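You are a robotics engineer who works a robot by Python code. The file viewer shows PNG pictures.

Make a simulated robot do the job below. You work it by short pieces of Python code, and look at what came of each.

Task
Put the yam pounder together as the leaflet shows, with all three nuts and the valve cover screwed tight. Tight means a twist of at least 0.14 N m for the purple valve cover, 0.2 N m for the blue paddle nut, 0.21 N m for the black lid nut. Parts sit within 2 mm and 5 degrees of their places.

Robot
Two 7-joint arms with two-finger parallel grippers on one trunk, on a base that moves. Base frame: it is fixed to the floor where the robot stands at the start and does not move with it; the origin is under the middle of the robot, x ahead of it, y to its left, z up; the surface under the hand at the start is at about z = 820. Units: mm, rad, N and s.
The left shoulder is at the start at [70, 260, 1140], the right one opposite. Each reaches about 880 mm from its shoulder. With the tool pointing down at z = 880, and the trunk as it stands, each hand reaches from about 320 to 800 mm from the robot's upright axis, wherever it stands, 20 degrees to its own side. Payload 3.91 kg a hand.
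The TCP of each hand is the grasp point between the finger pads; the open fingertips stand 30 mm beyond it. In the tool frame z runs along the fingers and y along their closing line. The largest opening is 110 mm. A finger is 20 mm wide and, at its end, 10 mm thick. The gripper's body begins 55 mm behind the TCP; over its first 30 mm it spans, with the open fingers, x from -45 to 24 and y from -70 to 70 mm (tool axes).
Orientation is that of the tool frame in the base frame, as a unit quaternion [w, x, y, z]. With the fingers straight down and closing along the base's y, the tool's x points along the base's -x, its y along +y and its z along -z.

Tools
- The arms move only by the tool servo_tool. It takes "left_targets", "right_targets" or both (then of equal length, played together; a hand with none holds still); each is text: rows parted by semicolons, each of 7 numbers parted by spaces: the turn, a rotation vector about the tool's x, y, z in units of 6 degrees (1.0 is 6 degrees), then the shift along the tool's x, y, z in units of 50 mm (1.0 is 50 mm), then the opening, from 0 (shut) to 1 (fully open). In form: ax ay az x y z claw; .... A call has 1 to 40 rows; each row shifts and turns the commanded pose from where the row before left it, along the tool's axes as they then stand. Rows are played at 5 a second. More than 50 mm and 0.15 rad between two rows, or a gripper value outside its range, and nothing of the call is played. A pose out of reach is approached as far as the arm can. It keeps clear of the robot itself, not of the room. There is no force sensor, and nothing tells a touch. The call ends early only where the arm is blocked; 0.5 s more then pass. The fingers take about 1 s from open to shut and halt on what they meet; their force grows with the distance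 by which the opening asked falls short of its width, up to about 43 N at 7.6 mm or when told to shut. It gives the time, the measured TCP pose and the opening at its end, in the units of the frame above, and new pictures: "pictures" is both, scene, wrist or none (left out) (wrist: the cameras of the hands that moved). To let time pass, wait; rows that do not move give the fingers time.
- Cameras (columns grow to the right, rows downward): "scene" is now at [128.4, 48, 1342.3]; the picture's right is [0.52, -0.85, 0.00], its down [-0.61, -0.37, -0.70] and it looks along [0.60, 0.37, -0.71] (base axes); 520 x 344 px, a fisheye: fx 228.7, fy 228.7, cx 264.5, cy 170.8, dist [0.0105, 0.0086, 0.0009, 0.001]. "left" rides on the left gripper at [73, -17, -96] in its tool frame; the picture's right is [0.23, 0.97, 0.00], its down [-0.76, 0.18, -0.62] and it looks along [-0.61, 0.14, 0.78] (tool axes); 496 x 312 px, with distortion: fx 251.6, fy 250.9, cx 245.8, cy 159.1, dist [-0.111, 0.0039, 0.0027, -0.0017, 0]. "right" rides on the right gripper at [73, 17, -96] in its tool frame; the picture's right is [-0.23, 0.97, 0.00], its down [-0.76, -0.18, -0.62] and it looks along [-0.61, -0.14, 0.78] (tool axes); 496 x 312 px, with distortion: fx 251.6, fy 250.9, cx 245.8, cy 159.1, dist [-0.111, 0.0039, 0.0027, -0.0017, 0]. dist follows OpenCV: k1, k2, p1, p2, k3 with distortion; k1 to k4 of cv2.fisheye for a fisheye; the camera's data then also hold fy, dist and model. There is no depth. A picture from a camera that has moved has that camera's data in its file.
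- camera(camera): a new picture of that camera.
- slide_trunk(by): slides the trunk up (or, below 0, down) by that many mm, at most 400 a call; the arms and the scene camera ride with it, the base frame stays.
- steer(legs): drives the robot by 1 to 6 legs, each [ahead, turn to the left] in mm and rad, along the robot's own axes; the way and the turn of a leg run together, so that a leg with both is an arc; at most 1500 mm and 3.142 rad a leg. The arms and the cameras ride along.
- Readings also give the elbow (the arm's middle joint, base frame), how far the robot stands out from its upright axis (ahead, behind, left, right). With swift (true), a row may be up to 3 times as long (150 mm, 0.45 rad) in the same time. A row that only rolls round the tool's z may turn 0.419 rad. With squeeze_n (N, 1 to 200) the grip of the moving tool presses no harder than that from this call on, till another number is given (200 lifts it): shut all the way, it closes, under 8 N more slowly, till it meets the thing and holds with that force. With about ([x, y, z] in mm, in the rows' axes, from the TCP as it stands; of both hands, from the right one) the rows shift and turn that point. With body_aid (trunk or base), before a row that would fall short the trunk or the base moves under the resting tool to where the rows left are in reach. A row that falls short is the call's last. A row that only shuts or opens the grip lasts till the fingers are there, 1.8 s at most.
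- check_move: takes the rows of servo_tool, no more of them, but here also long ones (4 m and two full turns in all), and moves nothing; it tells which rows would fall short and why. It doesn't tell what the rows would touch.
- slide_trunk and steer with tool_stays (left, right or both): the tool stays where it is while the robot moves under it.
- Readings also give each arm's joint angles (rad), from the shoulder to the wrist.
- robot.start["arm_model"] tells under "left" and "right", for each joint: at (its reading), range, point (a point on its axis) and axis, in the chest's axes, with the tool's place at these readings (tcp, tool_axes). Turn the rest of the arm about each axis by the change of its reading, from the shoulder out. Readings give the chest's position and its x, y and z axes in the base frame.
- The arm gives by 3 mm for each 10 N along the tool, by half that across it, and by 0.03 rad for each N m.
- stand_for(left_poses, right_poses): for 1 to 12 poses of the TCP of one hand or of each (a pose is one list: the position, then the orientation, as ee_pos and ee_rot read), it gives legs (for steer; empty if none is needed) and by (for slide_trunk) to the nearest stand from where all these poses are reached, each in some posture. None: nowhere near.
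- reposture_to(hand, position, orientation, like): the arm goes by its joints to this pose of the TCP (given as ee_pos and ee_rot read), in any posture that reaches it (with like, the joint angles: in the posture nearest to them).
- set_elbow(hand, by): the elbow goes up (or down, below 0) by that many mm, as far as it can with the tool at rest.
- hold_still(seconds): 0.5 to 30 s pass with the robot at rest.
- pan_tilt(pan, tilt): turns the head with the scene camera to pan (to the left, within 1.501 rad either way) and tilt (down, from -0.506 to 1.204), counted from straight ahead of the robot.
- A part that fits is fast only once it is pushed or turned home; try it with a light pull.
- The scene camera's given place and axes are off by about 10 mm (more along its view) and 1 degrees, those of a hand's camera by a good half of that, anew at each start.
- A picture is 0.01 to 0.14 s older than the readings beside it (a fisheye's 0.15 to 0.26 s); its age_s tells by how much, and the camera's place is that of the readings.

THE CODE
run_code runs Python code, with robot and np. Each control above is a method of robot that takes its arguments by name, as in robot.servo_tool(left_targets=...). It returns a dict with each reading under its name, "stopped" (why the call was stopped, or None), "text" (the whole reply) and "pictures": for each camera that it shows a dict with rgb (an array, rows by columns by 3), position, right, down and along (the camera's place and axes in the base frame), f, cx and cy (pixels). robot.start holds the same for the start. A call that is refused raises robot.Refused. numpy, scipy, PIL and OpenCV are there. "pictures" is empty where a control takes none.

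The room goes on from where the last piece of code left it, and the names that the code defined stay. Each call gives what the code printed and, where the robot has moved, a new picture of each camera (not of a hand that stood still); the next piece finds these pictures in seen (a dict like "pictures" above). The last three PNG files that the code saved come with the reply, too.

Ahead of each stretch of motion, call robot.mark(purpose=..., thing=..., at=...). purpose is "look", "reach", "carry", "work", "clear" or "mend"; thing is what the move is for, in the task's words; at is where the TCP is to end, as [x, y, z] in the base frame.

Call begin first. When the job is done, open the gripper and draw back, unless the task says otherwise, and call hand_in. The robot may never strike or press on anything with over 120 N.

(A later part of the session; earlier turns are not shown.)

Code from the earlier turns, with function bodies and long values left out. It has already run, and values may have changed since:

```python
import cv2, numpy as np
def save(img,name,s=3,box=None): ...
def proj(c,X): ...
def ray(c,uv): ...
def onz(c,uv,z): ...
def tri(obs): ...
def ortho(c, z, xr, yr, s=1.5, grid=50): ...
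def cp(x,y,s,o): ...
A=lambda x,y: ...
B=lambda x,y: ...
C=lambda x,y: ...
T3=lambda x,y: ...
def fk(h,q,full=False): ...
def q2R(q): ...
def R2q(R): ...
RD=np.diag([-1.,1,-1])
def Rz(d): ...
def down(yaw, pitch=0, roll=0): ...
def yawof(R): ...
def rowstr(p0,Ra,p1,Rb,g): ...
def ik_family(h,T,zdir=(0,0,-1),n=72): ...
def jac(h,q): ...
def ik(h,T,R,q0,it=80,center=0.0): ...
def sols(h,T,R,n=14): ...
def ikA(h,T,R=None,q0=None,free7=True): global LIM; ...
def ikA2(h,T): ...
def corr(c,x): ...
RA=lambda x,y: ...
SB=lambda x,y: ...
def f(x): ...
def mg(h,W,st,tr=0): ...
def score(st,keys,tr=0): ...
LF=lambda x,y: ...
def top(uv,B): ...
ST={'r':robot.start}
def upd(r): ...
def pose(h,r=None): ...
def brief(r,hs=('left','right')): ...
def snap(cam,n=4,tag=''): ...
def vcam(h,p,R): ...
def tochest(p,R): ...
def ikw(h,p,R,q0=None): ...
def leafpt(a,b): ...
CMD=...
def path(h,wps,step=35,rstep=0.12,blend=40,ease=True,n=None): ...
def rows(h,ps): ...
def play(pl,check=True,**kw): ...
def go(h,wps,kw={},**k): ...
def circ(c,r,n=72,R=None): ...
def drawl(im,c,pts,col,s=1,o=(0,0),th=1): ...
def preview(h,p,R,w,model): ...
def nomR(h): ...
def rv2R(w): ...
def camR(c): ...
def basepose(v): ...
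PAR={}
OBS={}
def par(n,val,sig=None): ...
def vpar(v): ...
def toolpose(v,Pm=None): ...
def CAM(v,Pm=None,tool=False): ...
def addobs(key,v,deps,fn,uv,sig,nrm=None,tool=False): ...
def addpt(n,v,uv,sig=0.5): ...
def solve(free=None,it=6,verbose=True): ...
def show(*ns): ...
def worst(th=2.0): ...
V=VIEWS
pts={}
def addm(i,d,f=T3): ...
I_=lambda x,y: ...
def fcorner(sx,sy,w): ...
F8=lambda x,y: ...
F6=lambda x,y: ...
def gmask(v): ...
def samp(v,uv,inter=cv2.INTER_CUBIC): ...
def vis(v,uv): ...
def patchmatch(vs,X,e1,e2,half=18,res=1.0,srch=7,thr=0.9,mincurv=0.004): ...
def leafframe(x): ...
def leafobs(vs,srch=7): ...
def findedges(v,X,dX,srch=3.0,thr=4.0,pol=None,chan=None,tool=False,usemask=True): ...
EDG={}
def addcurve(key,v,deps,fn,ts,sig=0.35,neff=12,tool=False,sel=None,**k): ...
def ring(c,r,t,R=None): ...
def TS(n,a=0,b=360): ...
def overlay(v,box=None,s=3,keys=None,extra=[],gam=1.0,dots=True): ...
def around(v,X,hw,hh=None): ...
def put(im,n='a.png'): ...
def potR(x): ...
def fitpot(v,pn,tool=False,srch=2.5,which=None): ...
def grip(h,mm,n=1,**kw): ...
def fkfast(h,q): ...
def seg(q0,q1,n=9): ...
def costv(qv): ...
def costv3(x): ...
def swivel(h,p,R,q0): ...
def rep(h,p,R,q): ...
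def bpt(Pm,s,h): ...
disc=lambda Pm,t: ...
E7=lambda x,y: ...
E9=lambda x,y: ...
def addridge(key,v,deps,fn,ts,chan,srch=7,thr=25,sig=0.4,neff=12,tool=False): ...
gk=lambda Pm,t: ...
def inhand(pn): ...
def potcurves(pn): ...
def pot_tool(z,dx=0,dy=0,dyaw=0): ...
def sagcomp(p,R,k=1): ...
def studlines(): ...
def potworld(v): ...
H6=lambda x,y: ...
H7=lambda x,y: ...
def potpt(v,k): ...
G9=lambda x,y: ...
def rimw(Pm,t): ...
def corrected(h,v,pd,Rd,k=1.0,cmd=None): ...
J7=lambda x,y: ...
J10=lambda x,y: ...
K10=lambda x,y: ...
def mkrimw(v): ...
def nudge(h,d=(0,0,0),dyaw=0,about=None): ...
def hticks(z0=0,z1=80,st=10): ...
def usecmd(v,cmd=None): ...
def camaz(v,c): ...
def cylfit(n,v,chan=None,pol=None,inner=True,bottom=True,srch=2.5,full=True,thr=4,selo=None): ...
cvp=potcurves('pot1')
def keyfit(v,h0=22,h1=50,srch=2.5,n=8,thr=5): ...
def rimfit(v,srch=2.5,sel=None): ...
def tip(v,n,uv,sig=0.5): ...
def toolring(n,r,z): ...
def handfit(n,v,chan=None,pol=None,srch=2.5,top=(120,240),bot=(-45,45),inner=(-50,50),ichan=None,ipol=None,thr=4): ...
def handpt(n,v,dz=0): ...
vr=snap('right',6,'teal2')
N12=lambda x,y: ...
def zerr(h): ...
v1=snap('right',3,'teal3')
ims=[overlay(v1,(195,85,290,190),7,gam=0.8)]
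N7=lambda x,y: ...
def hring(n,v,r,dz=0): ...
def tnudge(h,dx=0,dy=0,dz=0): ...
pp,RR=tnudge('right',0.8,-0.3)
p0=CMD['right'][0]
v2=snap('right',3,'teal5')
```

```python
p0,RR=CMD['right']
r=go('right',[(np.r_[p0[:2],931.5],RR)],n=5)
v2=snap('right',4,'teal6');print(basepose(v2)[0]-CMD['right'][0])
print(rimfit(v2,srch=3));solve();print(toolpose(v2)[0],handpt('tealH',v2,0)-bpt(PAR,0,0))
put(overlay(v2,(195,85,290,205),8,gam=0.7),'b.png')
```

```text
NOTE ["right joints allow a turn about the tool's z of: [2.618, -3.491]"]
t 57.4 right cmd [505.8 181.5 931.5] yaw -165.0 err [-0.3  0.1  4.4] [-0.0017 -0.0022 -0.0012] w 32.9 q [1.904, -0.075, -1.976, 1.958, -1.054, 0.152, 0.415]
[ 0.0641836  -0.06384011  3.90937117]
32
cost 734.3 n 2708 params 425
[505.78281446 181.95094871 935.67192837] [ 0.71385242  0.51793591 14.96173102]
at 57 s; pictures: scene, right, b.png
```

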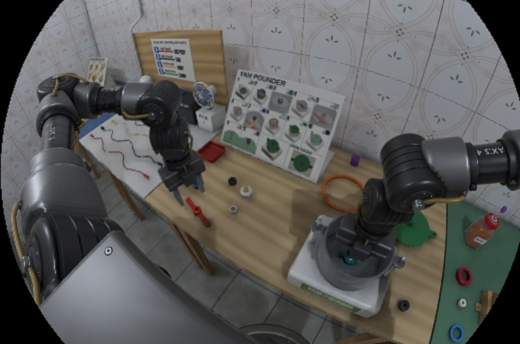

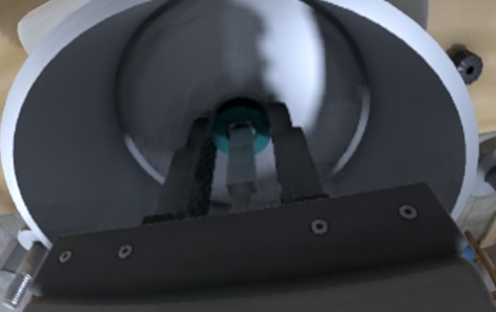

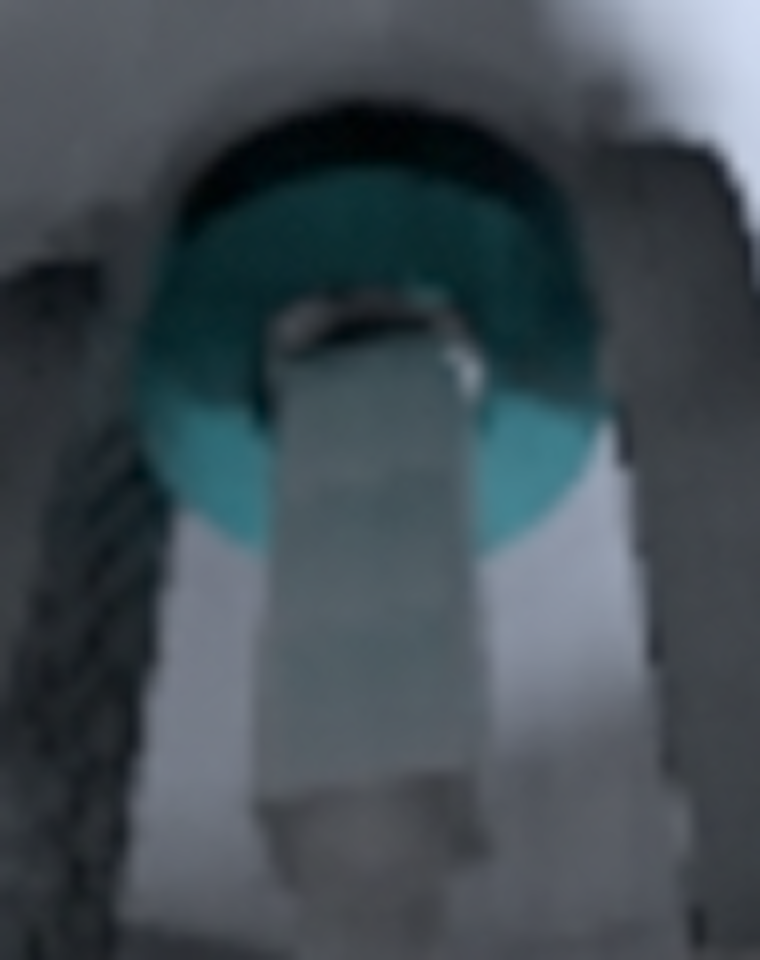

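```python
r=go('right',[(np.r_[p0[:2],937.8],RR)],n=3)
v3=snap('right',4,'teal7');print(basepose(v3)[0]-CMD['right'][0])
print(rimfit(v3,srch=3));solve(free=[vpar(v3)]);print(toolpose(v3)[0],toolpose(v3)[0]-toolpose(v2)[0])
put(np.hstack([overlay(v,(195,85,290,205),8,gam=0.7) for v in (v2,v3)]),'b.png')
```

```text
NOTE ["right joints allow a turn about the tool's z of: [2.618, -3.491]"]
t 58.4 right cmd [505.8 181.5 937.8] yaw -165.0 err [0.3 1.2 0.1] [-0.002  -0.0003 -0.0012] w 32.9 q [1.908, -0.075, -1.97, 1.96, -1.058, 0.157, 0.415]
[ 0.94731903  0.48915425 -0.2487046 ]
19
cost 29.2 n 19 params 6
[506.08371731 182.00451777 937.22897327] [0.30090285 0.05356906 1.55704491]
at 58 s; pictures: scene, b.png
```

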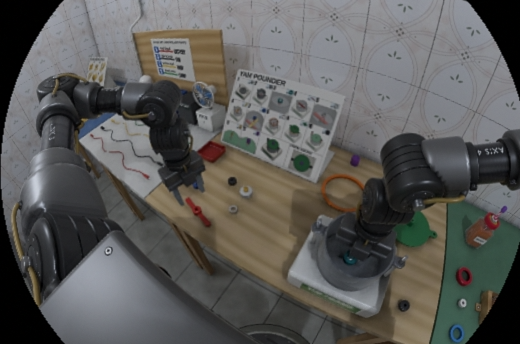

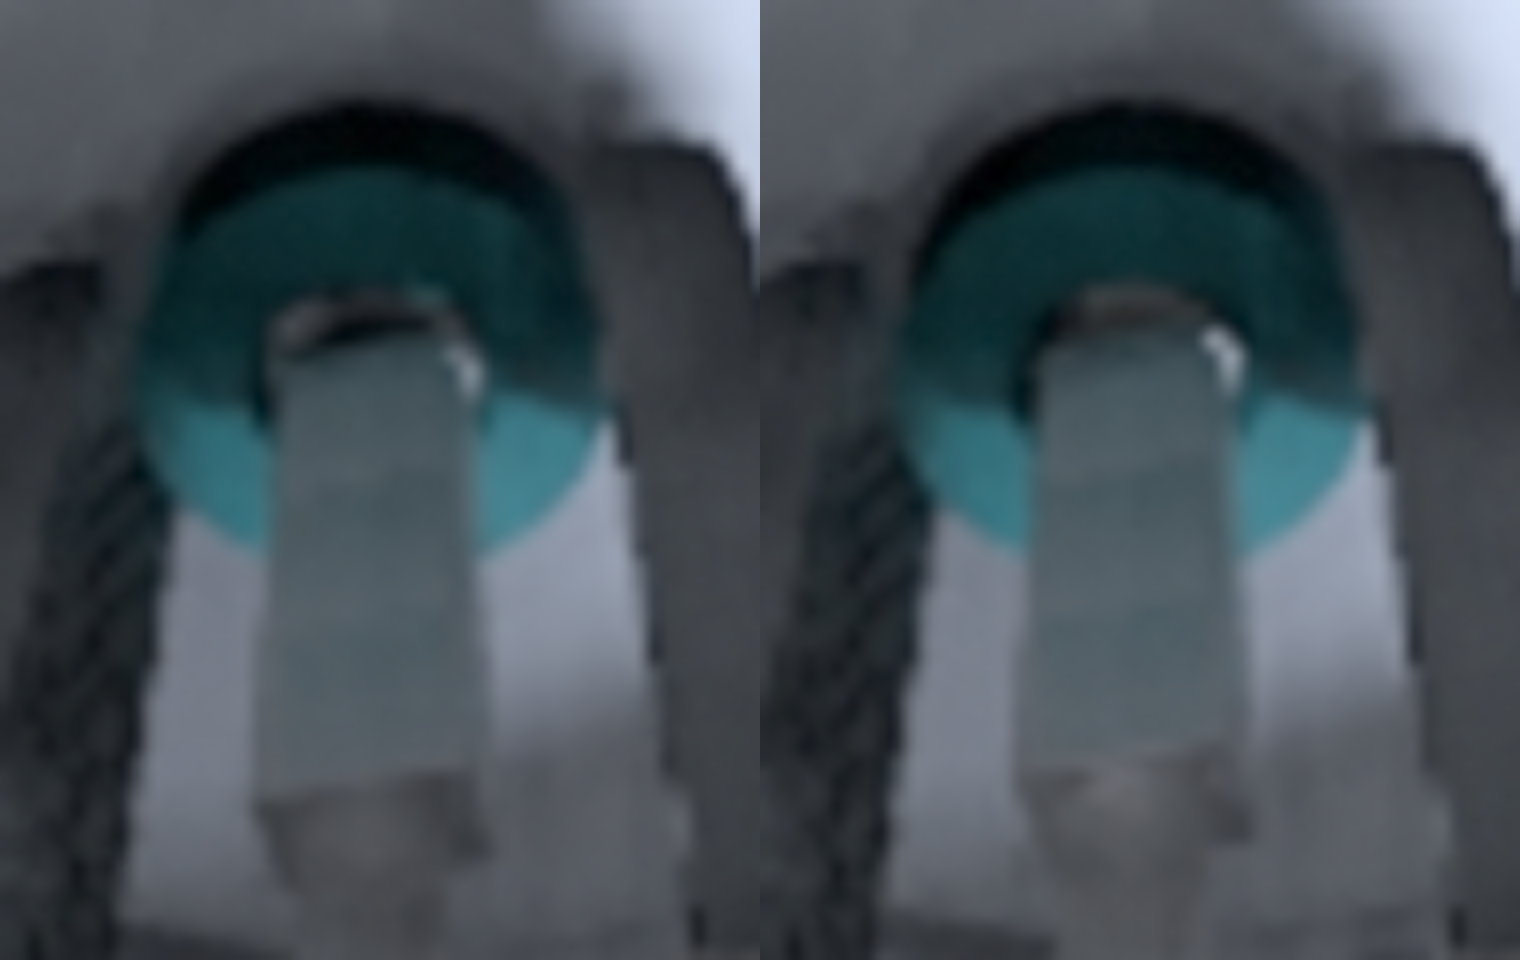

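```python
r=go('right',[(np.r_[p0[:2],928.5],RR)],n=4)
v4=snap('right',4,'teal8');print(basepose(v4)[0]-CMD['right'][0])
for it in range(2): print(rimfit(v4,srch=3));solve(free=[vpar(v4)])
print(toolpose(v4)[0],toolpose(v4)[0]-toolpose(v2)[0])
put(np.hstack([overlay(v,(195,85,290,205),8,gam=0.7) for v in (v2,v4)]),'b.png')
```

```text
NOTE ["right joints allow a turn about the tool's z of: [2.618, -3.491]"]
t 59.2 right cmd [505.8 181.5 928.5] yaw -165.0 err [0.5 1.4 6.6] [-0.0017 -0.0022 -0.0012] w 32.9 q [1.909, -0.079, -1.99, 1.955, -1.038, 0.155, 0.412]
[0.55944495 0.89085051 6.3004618 ]
30
cost 5.9 n 30 params 6
33
cost 6.7 n 33 params 6
[505.81145614 182.01119879 935.63747397] [ 0.02864168  0.06025008 -0.03445439]
at 59 s; pictures: scene, b.png
```

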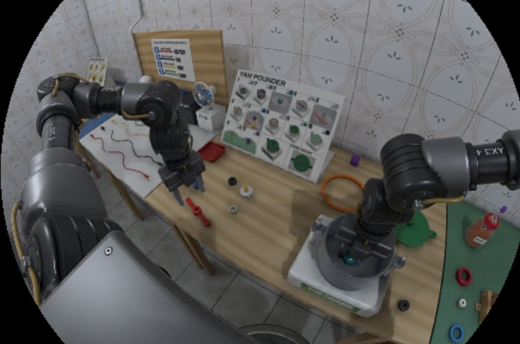

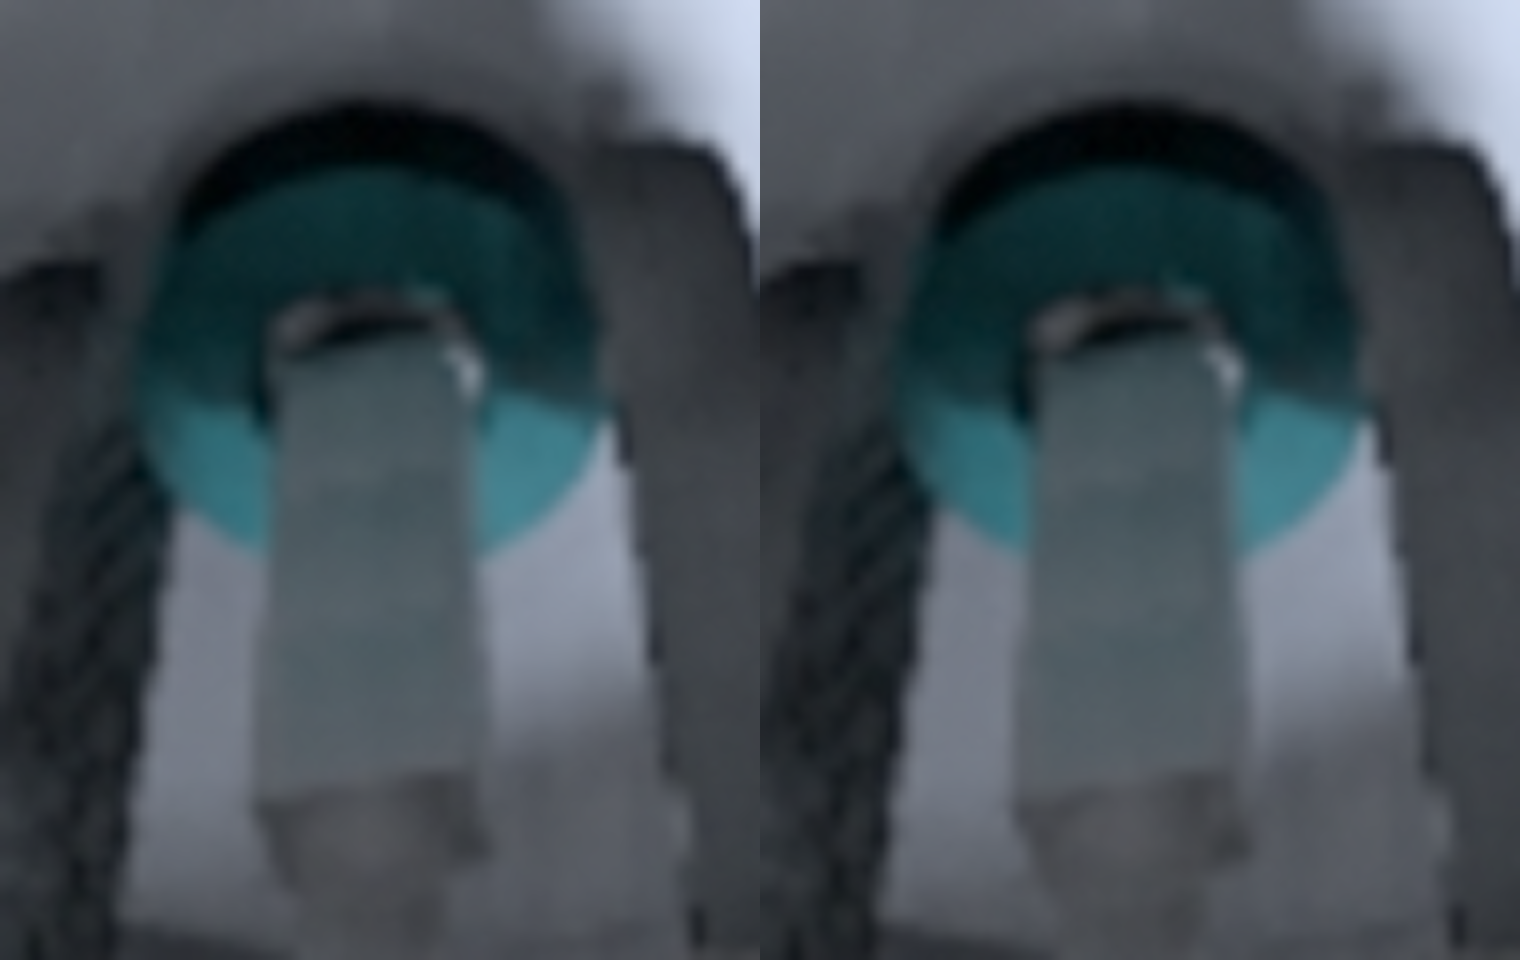

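```python
e1=onz(CAM(V[3]),T3(1232,549),827);e2=onz(CAM(V[3]),T3(1246,610),827);print(e1,e2,np.degrees(np.arctan2(*(e1-e2)[1::-1])))
e1=onz(CAM(V[2]),RA(1186,1300),827);e2=onz(CAM(V[2]),RA(1125,1082),827);print(e1,e2,np.degrees(np.arctan2(*(e1-e2)[1::-1])))
vp=V[27]
# red paddle: hole rectangle and blade edges
par('redP',[345,599.5,833.5,90,6.6,4.6,13.8],[5,5,1.5,5,2,2,1])
def rectside(n,k,tool=False):
    def f(Pm,t):
        x=Pm[n];a,b=x[4],x[5]
        L={0:np.stack([t*a,b+0*t,0*t],1),1:np.stack([-t*a,-b+0*t,0*t],1),2:np.stack([a+0*t,-t*b,0*t],1),3:np.stack([-a+0*t,t*b,0*t],1)}[k]
        X=L@Rz(x[3]).T+x[:3];return X@RD.T if tool else X
    return f
def bladeside(n,sx,sy,tool=False):
    def f(Pm,t):
        x=Pm[n];b=Pm[n[:3]+'B'];L=np.stack([sx*t,sy*(b[0]+b[1]*(t-40)/40),-b[2]+0*t],1);X=L@Rz(x[3]).T+x[:3];return X@RD.T if tool else X
    return f
par('redB',[7.8,1.3,7],[2,2,3])
def paddlefit(n,v,tool=False,srch=2.5,blades=((1,20,55),(-1,25,55)),hub=(120,240),sides=range(4)):
    o=[];kw=dict(tool=tool,usemask=not tool,srch=srch)
    for k in sides: o.append(addcurve(n+'r%d'%k,v,[n],rectside(n,k,tool),np.linspace(-.55,.55,6),neff=3,sig=0.25,thr=6,chan=[.6,.3,.1],**kw))
    for sx,a,b in blades:
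        for sy in(-1,1): o.append(addcurve(n+'b%d%d'%(sx,sy),v,[n,n[:3]+'B'],bladeside(n,sx,sy,tool),np.linspace(a,b,12),neff=4,sig=0.35,thr=5,chan=[0,.8,.2],**kw))
    return o
for k in [k for k in OBS if k[0].startswith('redC') or k[0]=='redc']: del OBS[k];EDG.pop(k,None)
for i,u in pts['red']: addobs('redc',V[i],['redP'],lambda Pm:Pm['redP'][:3],u,0.5)
PAR['redP'][:3]=onz(CAM(vp),T3(719,256),833.5)
for it in range(2): print(paddlefit('redP',vp));solve()
show('redP','redB','x_left');worst(1.8)
put(overlay(vp,(195,0,285,155),7),'a.png')
```

```text
[961.3198187  154.48947079 827.        ] [879.40789161 102.86528774 827.        ] 32.2207756565642
[968.40801612 159.26121591 827.        ] [871.94986242  99.38960751 827.        ] 31.827888343547034
[6, 6, 6, 6, 12, 12, 12, 12]
cost 829.2 n 2816 params 442
[6, 6, 6, 6, 12, 12, 12, 12]
cost 832.1 n 2816 params 442
redP [345.19, 599.33, 833.56, 89.89, 6.39, 4.21, 13.8] +- [0.39, 0.43, 0.89, 0.13, 0.09, 0.08, 1.0]
redB [8.08, 0.73, 5.99] +- [0.1, 0.28, 1.39]
x_left [2.8441, -0.5153, 0.5359, -0.0039, 0.0034, 0.0088] +- [0.2194, 0.3579, 0.4208, 0.001, 0.0009, 0.0008]
  bad ('stLF', 15) [-1.8  0.2]
  bad ('redPb-11', 27) [-2.1 -1.6  0.7 -2.3  1.2  0.7  0.3  0.6]
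at 59 s; pictures: a.png
```

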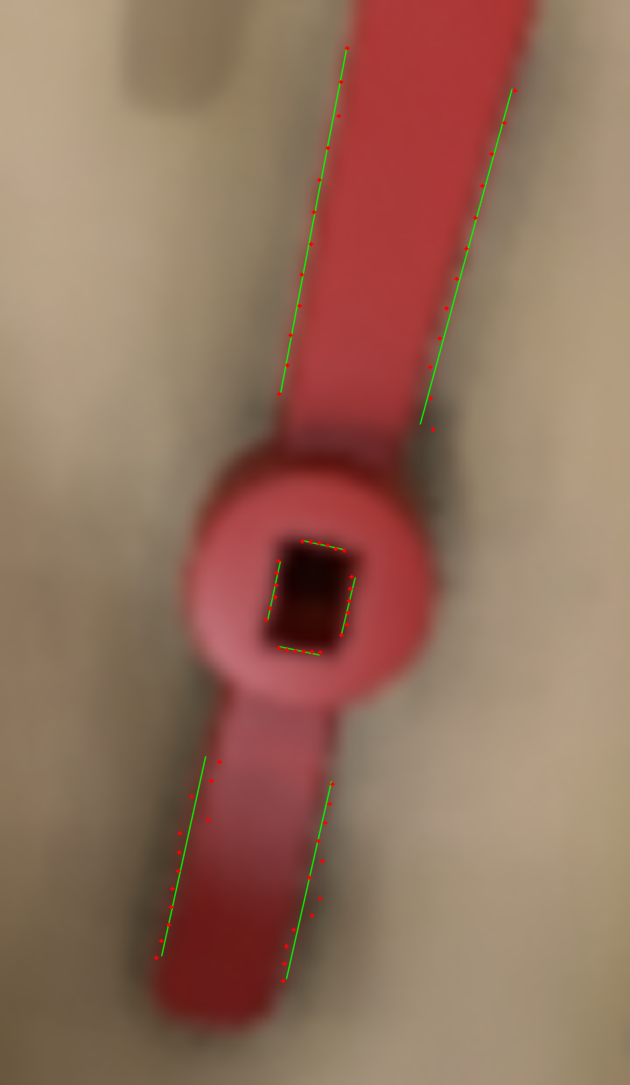

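```python
OBS.pop(('redPb-11',27));OBS.pop(('redPb-1-1',27))
robot.mark(purpose='clear',thing='teal ring',at=[690,40,1060])
p0,RR=CMD['right']
r=play({'right':[(np.r_[p0[:2],933],RR,0),(np.r_[p0[:2],935.3],RR,0),(np.r_[p0[:2],935.3],RR,48/110),(np.r_[p0[:2],935.3],RR,48/110)]})
r=go('right',[(np.r_[p0[:2],1015],None,50)],step=30)
vr=snap('right',4,'tealdone');usecmd(vr)
g=np.r_[PAR['redP'][:2],853]
robot.mark(purpose='reach',thing='red paddle',at=g.tolist())
pr_=path('right',[(np.r_[p0[:2],1075],None,52),([700,40,1060],down(205),60)],step=40,blend=40)
pl_=path('left',[(g+[0,0,25],down(-90),46),(g,None,42)],n=len(pr_),blend=0)
r=play({'left':pl_,'right':pr_})
r=grip('left',0,squeeze_n=30)
vl=snap('left',6,'redgrip');usecmd(vl)
put(overlay(vr,(170,30,320,180),6,gam=0.8,extra=[ring(bpt(PAR,0,14),17,TS(40))]),'a.png')
put(overlay(vl,(170,0,320,220),5,extra=[rectside('redP',k)(PAR,np.array([-1,1.])) for k in range(4)]),'b.png')
```

```text
NOTE ["right joints allow a turn about the tool's z of: [2.618, -3.491]"]
t 60.3 right cmd [505.8 181.5 935.3] yaw -165.0 err [-1.5  0.9 -1.4] [-0.002  -0.0003 -0.0012] w 47.9 q [1.909, -0.08, -1.988, 1.963, -1.04, 0.15, 0.421]
NOTE ["right joints allow a turn about the tool's z of: [2.618, -3.491]"]
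t 62.0 right cmd [ 505.8  181.5 1015. ] yaw -165.0 err [-1.3 -0.1 -0.5] [ 0.0005 -0.004  -0.0032] w 50.1 q [2.058, -0.03, -1.864, 1.99, -1.094, 0.319, 0.433]
NOTE ["left joints allow a turn about the tool's z of: [3.491, -2.269]", "right joints allow a turn about the tool's z of: [3.491, -2.618]"]
t 64.7 left cmd [345.2 599.3 853. ] yaw -90.0 err [0.2 0.2 0.8] [ 0.0042  0.0014 -0.    ] w 43.0 q [1.778, 1.272, -2.199, 2.204, -1.185, -0.201, 0.634]
t 64.7 right cmd [ 700.   40. 1060.] yaw -155.0 err [-1.2 -0.7  0.2] [ 0.0024 -0.0015  0.0012] w 59.1 q [2.157, 0.312, -2.169, 1.667, -1.119, 0.511, -0.463]
NOTE ["left joints allow a turn about the tool's z of: [3.491, -2.269]"]
t 66.3 left cmd [345.2 599.3 853. ] yaw -90.0 err [ 0.2  1.  -0.6] [ 0.0028  0.0028 -0.    ] w 26.7 q [1.78, 1.274, -2.199, 2.206, -1.187, -0.201, 0.634]
at 66 s; pictures: scene, right, left, a.png, b.png
```

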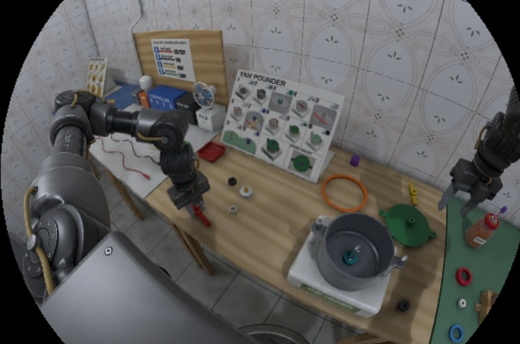

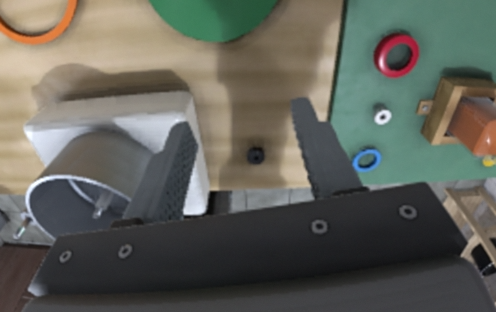

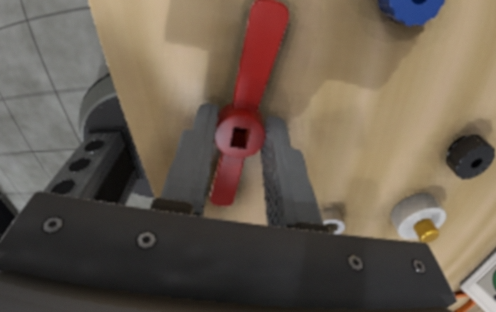

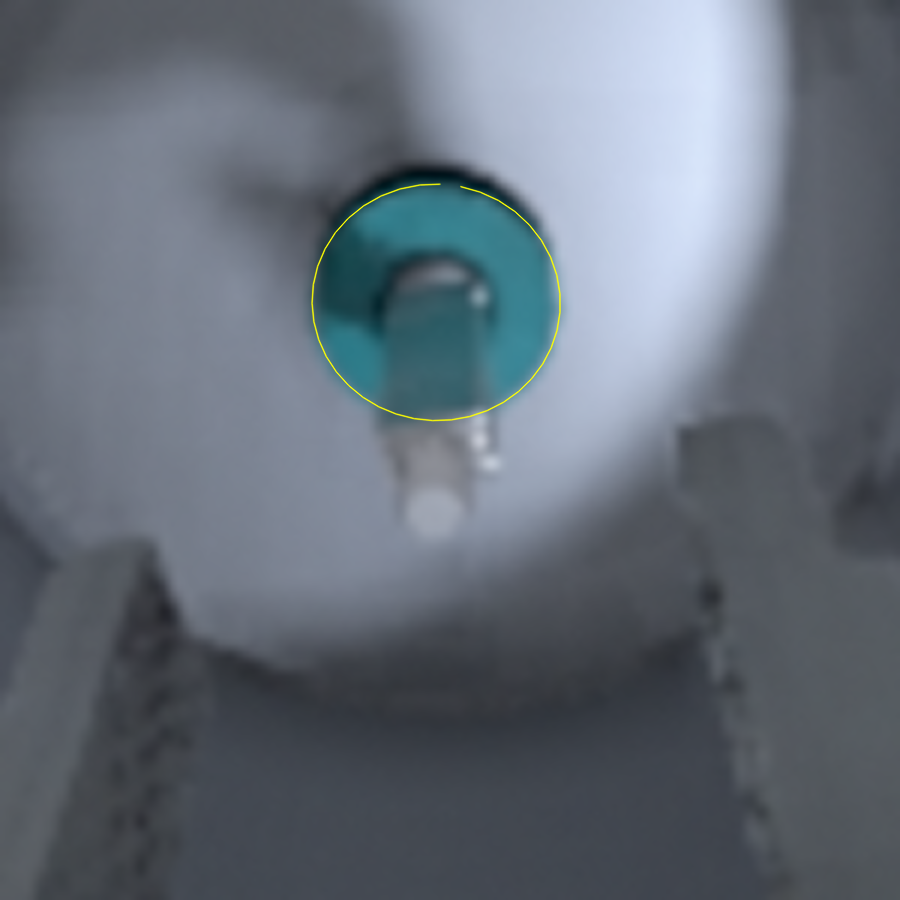

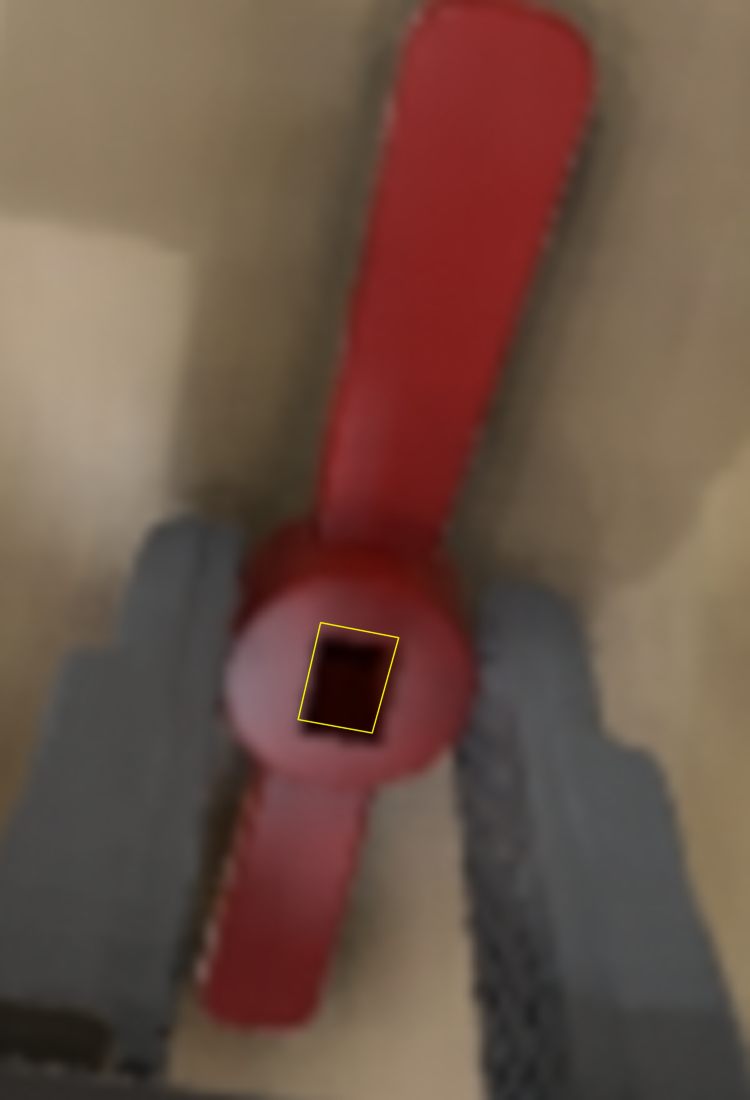

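```python
def hubarc(n,tool,dz=0):
    def f(Pm,t):
        X=ring(Pm[n][:3],Pm[n][6],t);return X@RD.T if tool else X
    return f
X=onz(dict(CAM(vl,tool=True)),cp(346,691,5,(170,0)),19)@RD.T
par('redH',[*X,-3+180,6.5,4.35,14],[3,3,1.0,5,.3,.3,0.2])
for it in range(3):
    print(paddlefit('redH',vl,tool=True,srch=3.5 if it==0 else 2,blades=((1,22,55),)),addcurve('redHhub',vl,['redH'],hubarc('redH',True),TS(14,-60,70),tool=True,usemask=False,chan=[.6,.3,.1],srch=2.5))
    solve(free=['redH'])
show('redH')
put(overlay(vl,(170,0,320,220),5,keys=['redH']),'b.png')
```

```text
[6, 6, 6, 6, 6, 6] 10
cost 121.8 n 46 params 7
[6, 6, 6, 6, 6, 9] 11
cost 108.1 n 50 params 7
[6, 6, 6, 6, 7, 12] 11
cost 102.1 n 54 params 7
redH [-0.16, -0.03, -15.89, 179.24, 6.32, 4.38, 13.31] +- [0.44, 0.1, 0.65, 0.11, 0.07, 0.06, 0.1]
at 66 s; pictures: b.png
```

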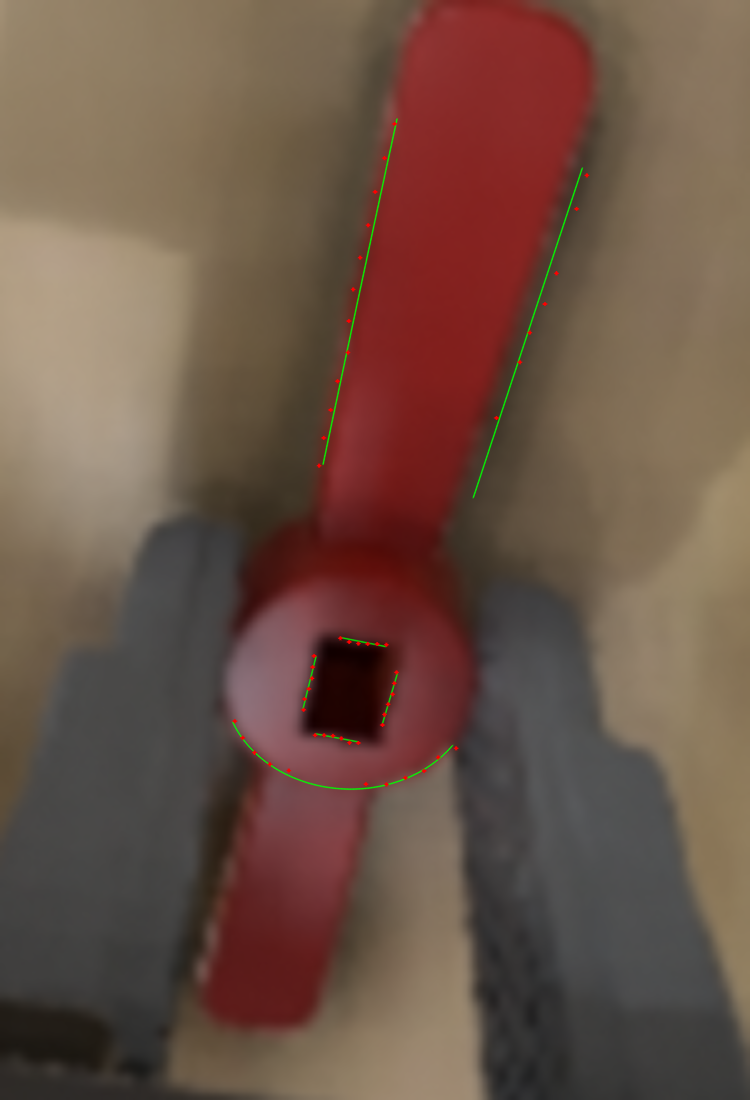

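```python
def paddlefit(n,v,tool=False,srch=2.5,blades=((1,20,55),(-1,25,55)),sides=range(4),bch=[1,-1,0]):
    o=[];kw=dict(tool=tool,usemask=not tool,srch=srch)
    for k in sides: o.append(addcurve(n+'r%d'%k,v,[n],rectside(n,k,tool),np.linspace(-.55,.55,6),neff=3,sig=0.25,thr=6,chan=[.6,.3,.1],**kw))
    for sx,a,b in blades:
        for sy in(-1,1): o.append(addcurve(n+'b%d%d'%(sx,sy),v,[n,n[:3]+'B'],bladeside(n,sx,sy,tool),np.linspace(a,b,12),neff=3,sig=0.5,thr=8,chan=bch,**kw))
    return o
par('redB',[7.2,1.3,9],[2,2,3]);par('redH',[0,0,-18,179.5,6.4,4.35,13.6],[3,3,4,5,.3,.3,0.5])
# the grip does not shift the paddle along its blade nor in height
def link(Pm):
    p,R=toolpose(vl_,Pm);d=R.T@(p+R@RD@Pm['redH'][:3]-Pm['redP'][:3]);return np.array([d[0]/0.25,d[2]/0.2])
vl_=vl;OBS[('redlink',vl['id'])]=(['redH','redP',vpar(vl)],link,1)
addpt('black',vl,I_(477,161.5),0.6)
for it in range(3):
    print(paddlefit('redP',vp,srch=3),paddlefit('redH',vl,tool=True,srch=3.5,blades=((1,22,55),(-1,28,52))),addcurve('redHhub',vl,['redH'],hubarc('redH',True),TS(14,-60,70),tool=True,usemask=False,chan=[.6,.3,.1],srch=2.5))
    solve(free=['redH','redP','redB',vpar(vl),vpar(vp),'black'])
show('redH','redP','redB',vpar(vl),vpar(vp));worst(1.8)
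def hb(z): 
    p,R=toolpose(vl);return p+ring([PAR['redH'][0],PAR['redH'][1],z],14,TS(40))@RD.T@R.T
put(np.hstack([overlay(vl,(170,0,320,220),5,keys=['redH'],extra=[hb(-33)]),overlay(vp,(190,0,290,147),7.5,keys=['redP'])[:1100]]),'b.png')
```

```text
[6, 6, 6, 6, 12, 12, 12, 12] [6, 6, 6, 6, 12, 12, 12, 12] 12
cost 69.9 n 184 params 32
[6, 6, 6, 6, 12, 12, 12, 12] [6, 6, 6, 6, 12, 12, 12, 12] 11
cost 67.1 n 183 params 32
[6, 6, 6, 6, 12, 12, 12, 12] [6, 6, 6, 6, 12, 12, 12, 12] 11
cost 67.9 n 183 params 32
redH [0.85, 0.17, -17.38, 179.75, 6.39, 4.44, 13.38] +- [0.45, 0.1, 0.67, 0.12, 0.08, 0.06, 0.12]
redP [345.06, 599.33, 834.49, 89.8, 6.39, 4.23, 13.8] +- [0.32, 0.35, 0.67, 0.17, 0.09, 0.08, 1.0]
redB [8.04, 1.15, 10.8] +- [0.08, 0.27, 0.73]
v41 [-0.1167, 0.2151, -0.523, 0.0001, -0.0002, -0.0007] +- [0.46, 0.35, 0.39, 0.0, 0.0, 0.0]
v27 [0.0557, -0.0958, 0.1207, 0.0, 0.0003, 0.0003] +- [0.33, 0.31, 0.37, 0.0, 0.0, 0.0]
  bad ('stLF', 15) [-1.8  0.2]
at 66 s; pictures: b.png
```

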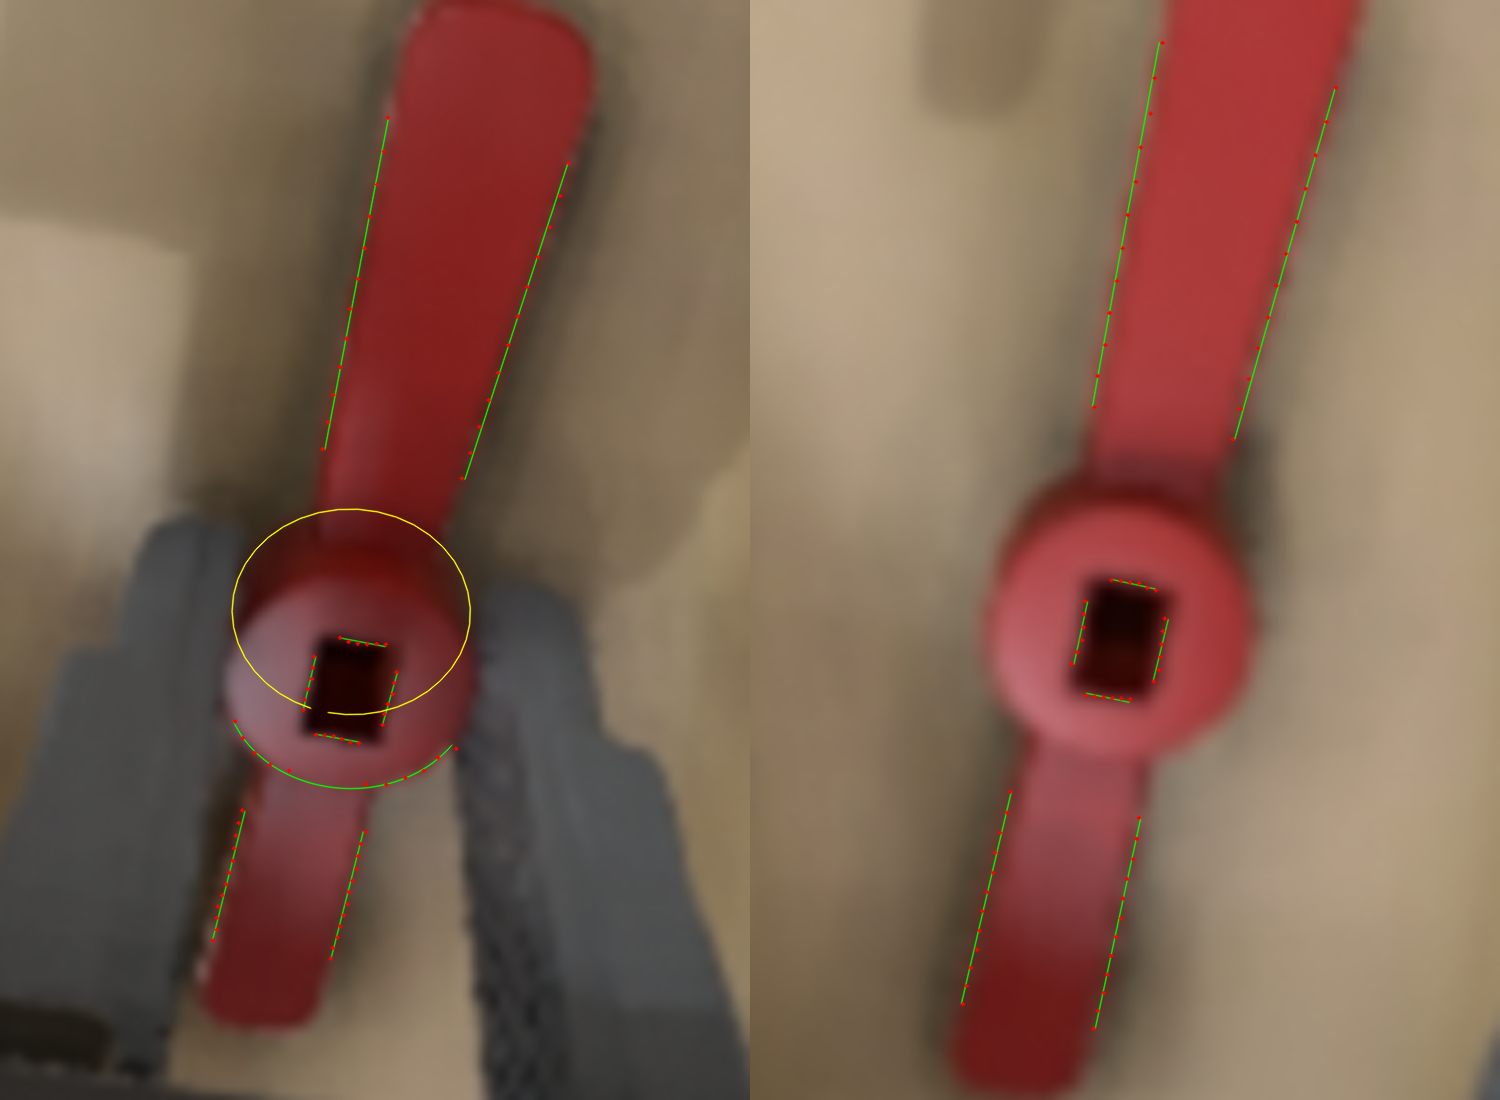

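```python
def place_pose(n,ztop,yaw,c=None):
    x=PAR[n];c=PAR['base'][:2] if c is None else c
    return np.array([c[0],c[1],ztop])-Rz(yaw)@x[:3],down(yaw)
yw=PAR['base'][3]+90-PAR['redH'][3]
pp,RR=place_pose('redH',998,yw);print(pp,yw)
robot.mark(purpose='carry',thing='red paddle',at=[pp[0],pp[1],946])
p0=CMD['left'][0]
r=go('left',[(p0+[0,0,60],None),([410,470,1065],down(-83)),(np.r_[pp[:2],1070],RR),(pp,RR)],step=42,blend=45)
vl=snap('left',6,'redhover');usecmd(vl)
put(overlay(vl,None,3,extra=studlines()+[cvp['rimin'](PAR,TS(60))]),'a.png')
```

```text
[ 504.75039331  182.20003076 1015.37720855] -74.21556222848704
NOTE ["left joints allow a turn about the tool's z of: [5.061, -0.873]"]
t 70.2 left cmd [ 504.8  182.2 1015.4] yaw -74.2 err [ 1.8 -1.4  0.6] [-0.0028 -0.0004 -0.0017] w 26.7 q [2.065, -0.003, -1.874, 2.014, -1.082, 0.318, 2.053]
at 70 s; pictures: scene, left, a.png
```

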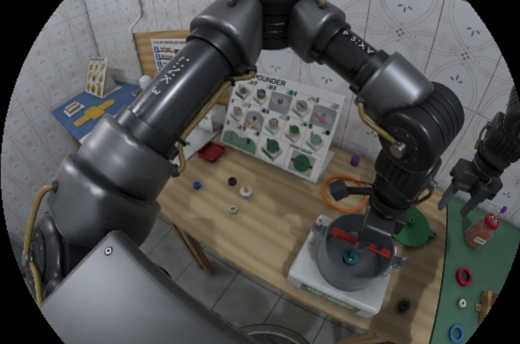

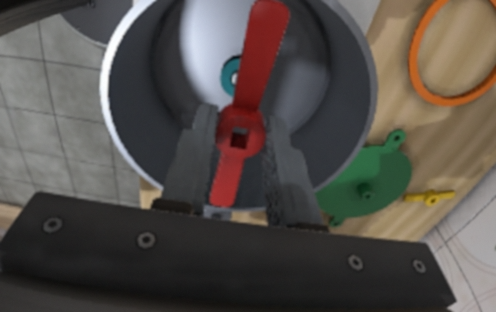

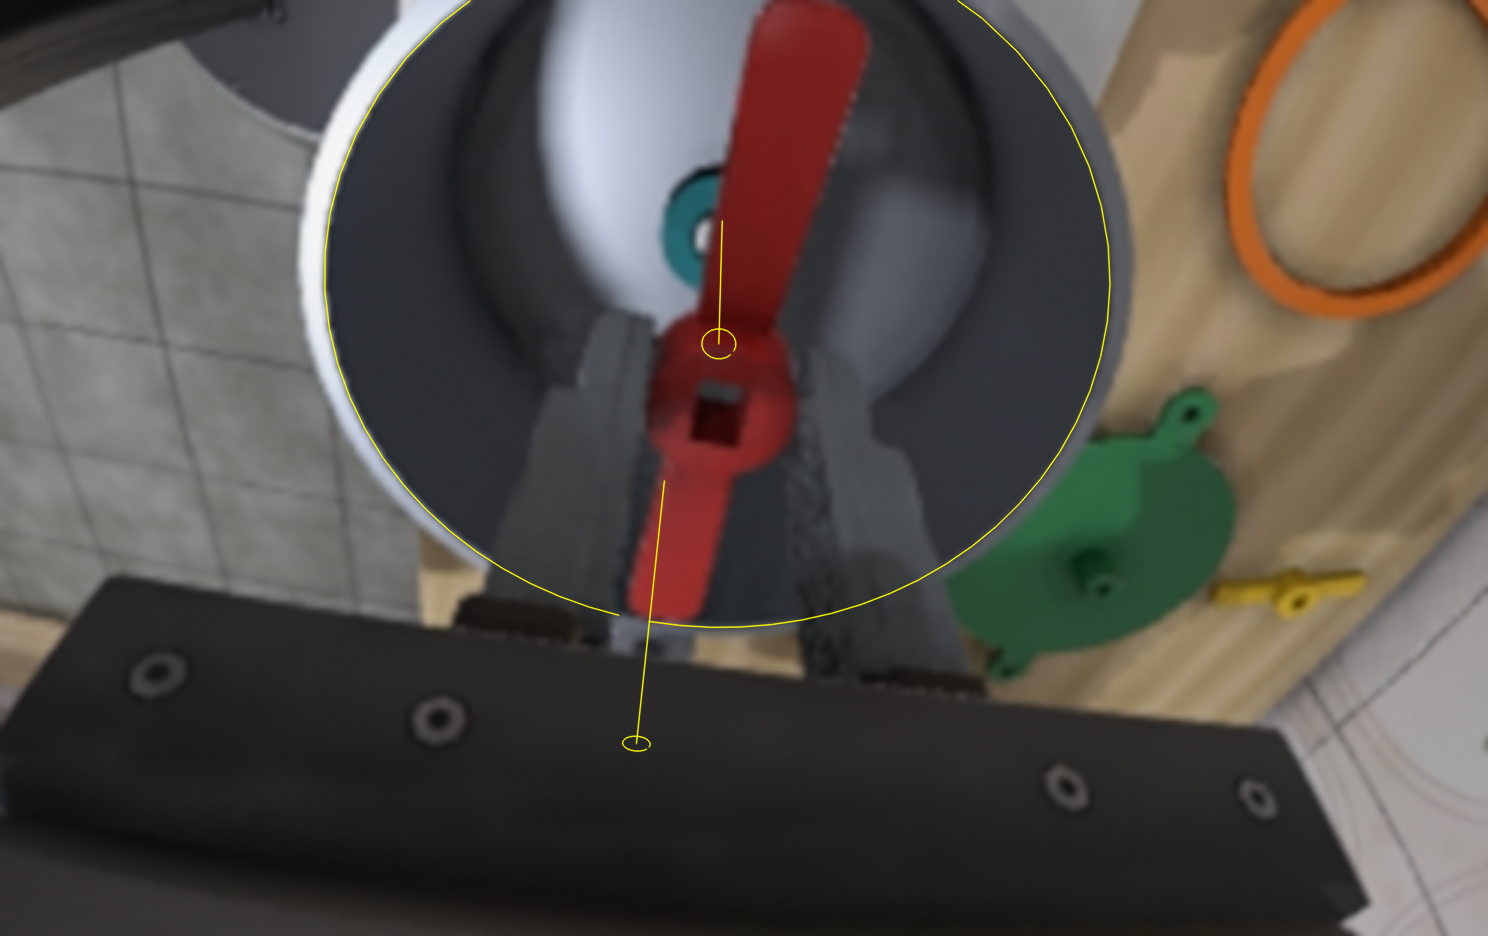

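```python
par('teal1',[505,181.5,914,17.2],[1,1,1,.5])
tl=lambda Pm,t:ring(Pm['teal1'][:3],Pm['teal1'][3],t)
vd=[v for v in V if v['tag']=='tealdone'][0]
addpt('lidearL',vl,T3(1191,414),0.5);addpt('lidtop',vl,T3(1104,588),0.6);addpt('yellow',vl,T3(1299,603),0.6)
tip(vd,'shT',cp(435,511,6,(170,30)),0.3)
for it in range(2):
    print(rimfit(vl),rimfit(vd),addridge('gask',vl,['gask0'],gk,TS(48),[1,-1.3,0.3],thr=12,srch=9),
      addcurve('teal1',vd,['teal1'],tl,TS(24,15+70,15+290),chan=[1,0,0],pol=-1,srch=2,thr=8,sel=lambda X,uv:np.abs(uv[:,0]-242)>11),
      addcurve('teal1',vl,['teal1'],tl,TS(10,105+55,105+145),chan=[1,0,0],pol=-1,srch=2,thr=8,sel=lambda X,uv:uv[:,0]<232),
      paddlefit('redH',vl,tool=True,srch=2,blades=((1,22,55),(-1,28,52))))
    solve()
worst(1.8);show('x_left','base','pot1','teal1','redH',vpar(vl))
def offs(n,v,c=None):
    p,R=toolpose(v);X=p+R@RD@PAR[n][:3];d=X-(bpt(PAR,0,0) if c is None else c)
    print('offset world',np.round(d,2),'tool',np.round(R.T@[d[0],d[1],0],2),'dyaw',round((yawof(R)+PAR[n][3]-PAR['base'][3]+45)%90-45,2),'hand-cmd',np.round(p-v['cmd'][0],2),'tilt',np.round(R[:2,2],4));return d
d=offs('redH',vl)
put(overlay(vl,(170,0,320,220),5),'b.png')
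```

```text
54 41 24 17 10 [5, 6, 0, 6, 12, 12, 12, 12]
cost 874.2 n 3122 params 471
54 42 24 17 10 [5, 6, 0, 6, 12, 12, 12, 12]
cost 877.7 n 3123 params 471
  bad ('stLF', 15) [-1.8  0.2]
x_left [2.7917, -0.5356, 0.5792, -0.0041, 0.0035, 0.0089] +- [0.2042, 0.3338, 0.3885, 0.0009, 0.0008, 0.0007]
base [505.17, 181.43, 899.8, 15.52] +- [0.18, 0.17, 0.44, 0.08]
pot1 [505.45, 181.31, 901.81, -0.0, -0.0, 283.69] +- [0.21, 0.18, 0.47, 0.0, 0.0, 1.74]
teal1 [505.31, 181.96, 913.33, 17.16] +- [0.24, 0.2, 0.56, 0.11]
redH [0.86, 0.13, -17.28, 179.72, 6.44, 4.48, 13.33] +- [0.48, 0.18, 0.77, 0.1, 0.07, 0.05, 0.12]
v42 [-0.1032, -0.271, 0.0957, -0.0001, -0.0007, 0.0003] +- [0.24, 0.23, 0.26, 0.0, 0.0, 0.0]
offset world [ 0.64 -0.71 98.  ] tool [-0.86  0.43  0.  ] dyaw -0.06 hand-cmd [ 0.68 -0.66 -0.29] tilt [ 0.0014 -0.0016]
at 70 s; pictures: b.png
```

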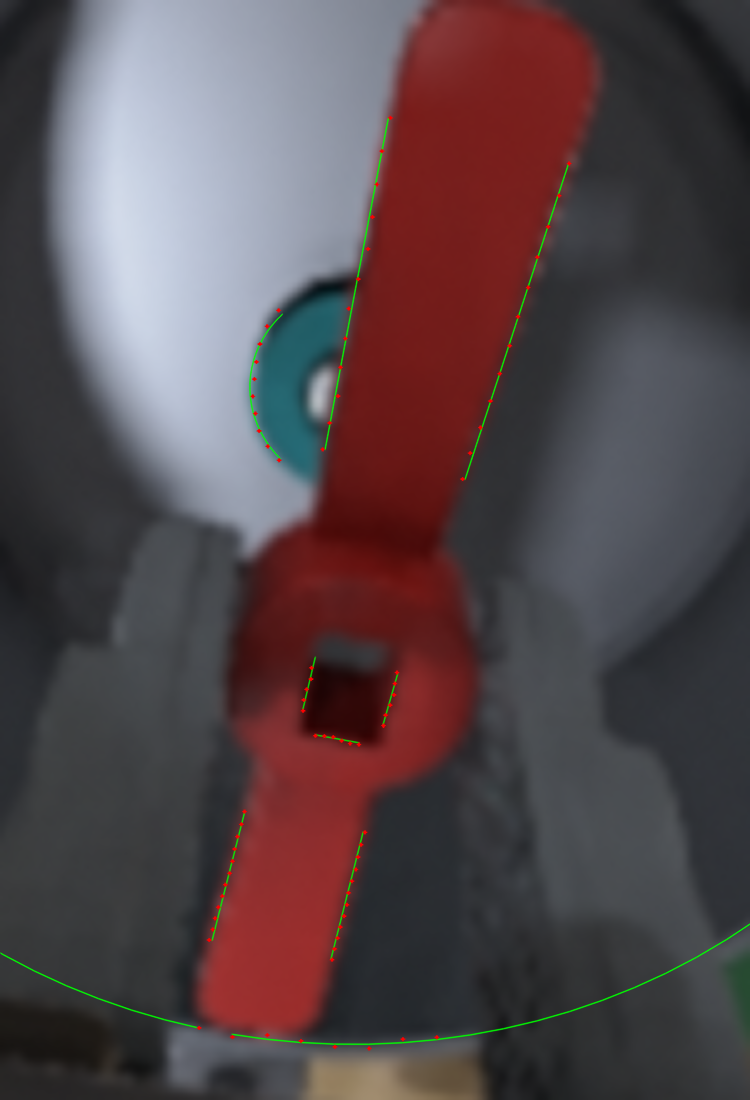

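```python
pp,RR=nudge('left',[-0.55,0.6,0])
r=go('left',[(pp+[0,0,-8],RR),(np.r_[pp[:2],990.8],RR)],step=6,blend=0,n=5)
vl=snap('left',6,'red2');usecmd(vl)
put(overlay(vl,(205,95,275,170),14,extra=studlines(),gam=0.8),'b.png')
```

```text
NOTE ["left joints allow a turn about the tool's z of: [5.061, -0.873]"]
t 71.5 left cmd [504.2 182.8 990.8] yaw -74.2 err [ 0.7 -1.2  0.7] [-0.0028 -0.0004 -0.0017] w 26.7 q [2.026, -0.019, -1.92, 2.016, -1.054, 0.262, 2.056]
at 72 s; pictures: scene, left, b.png
```

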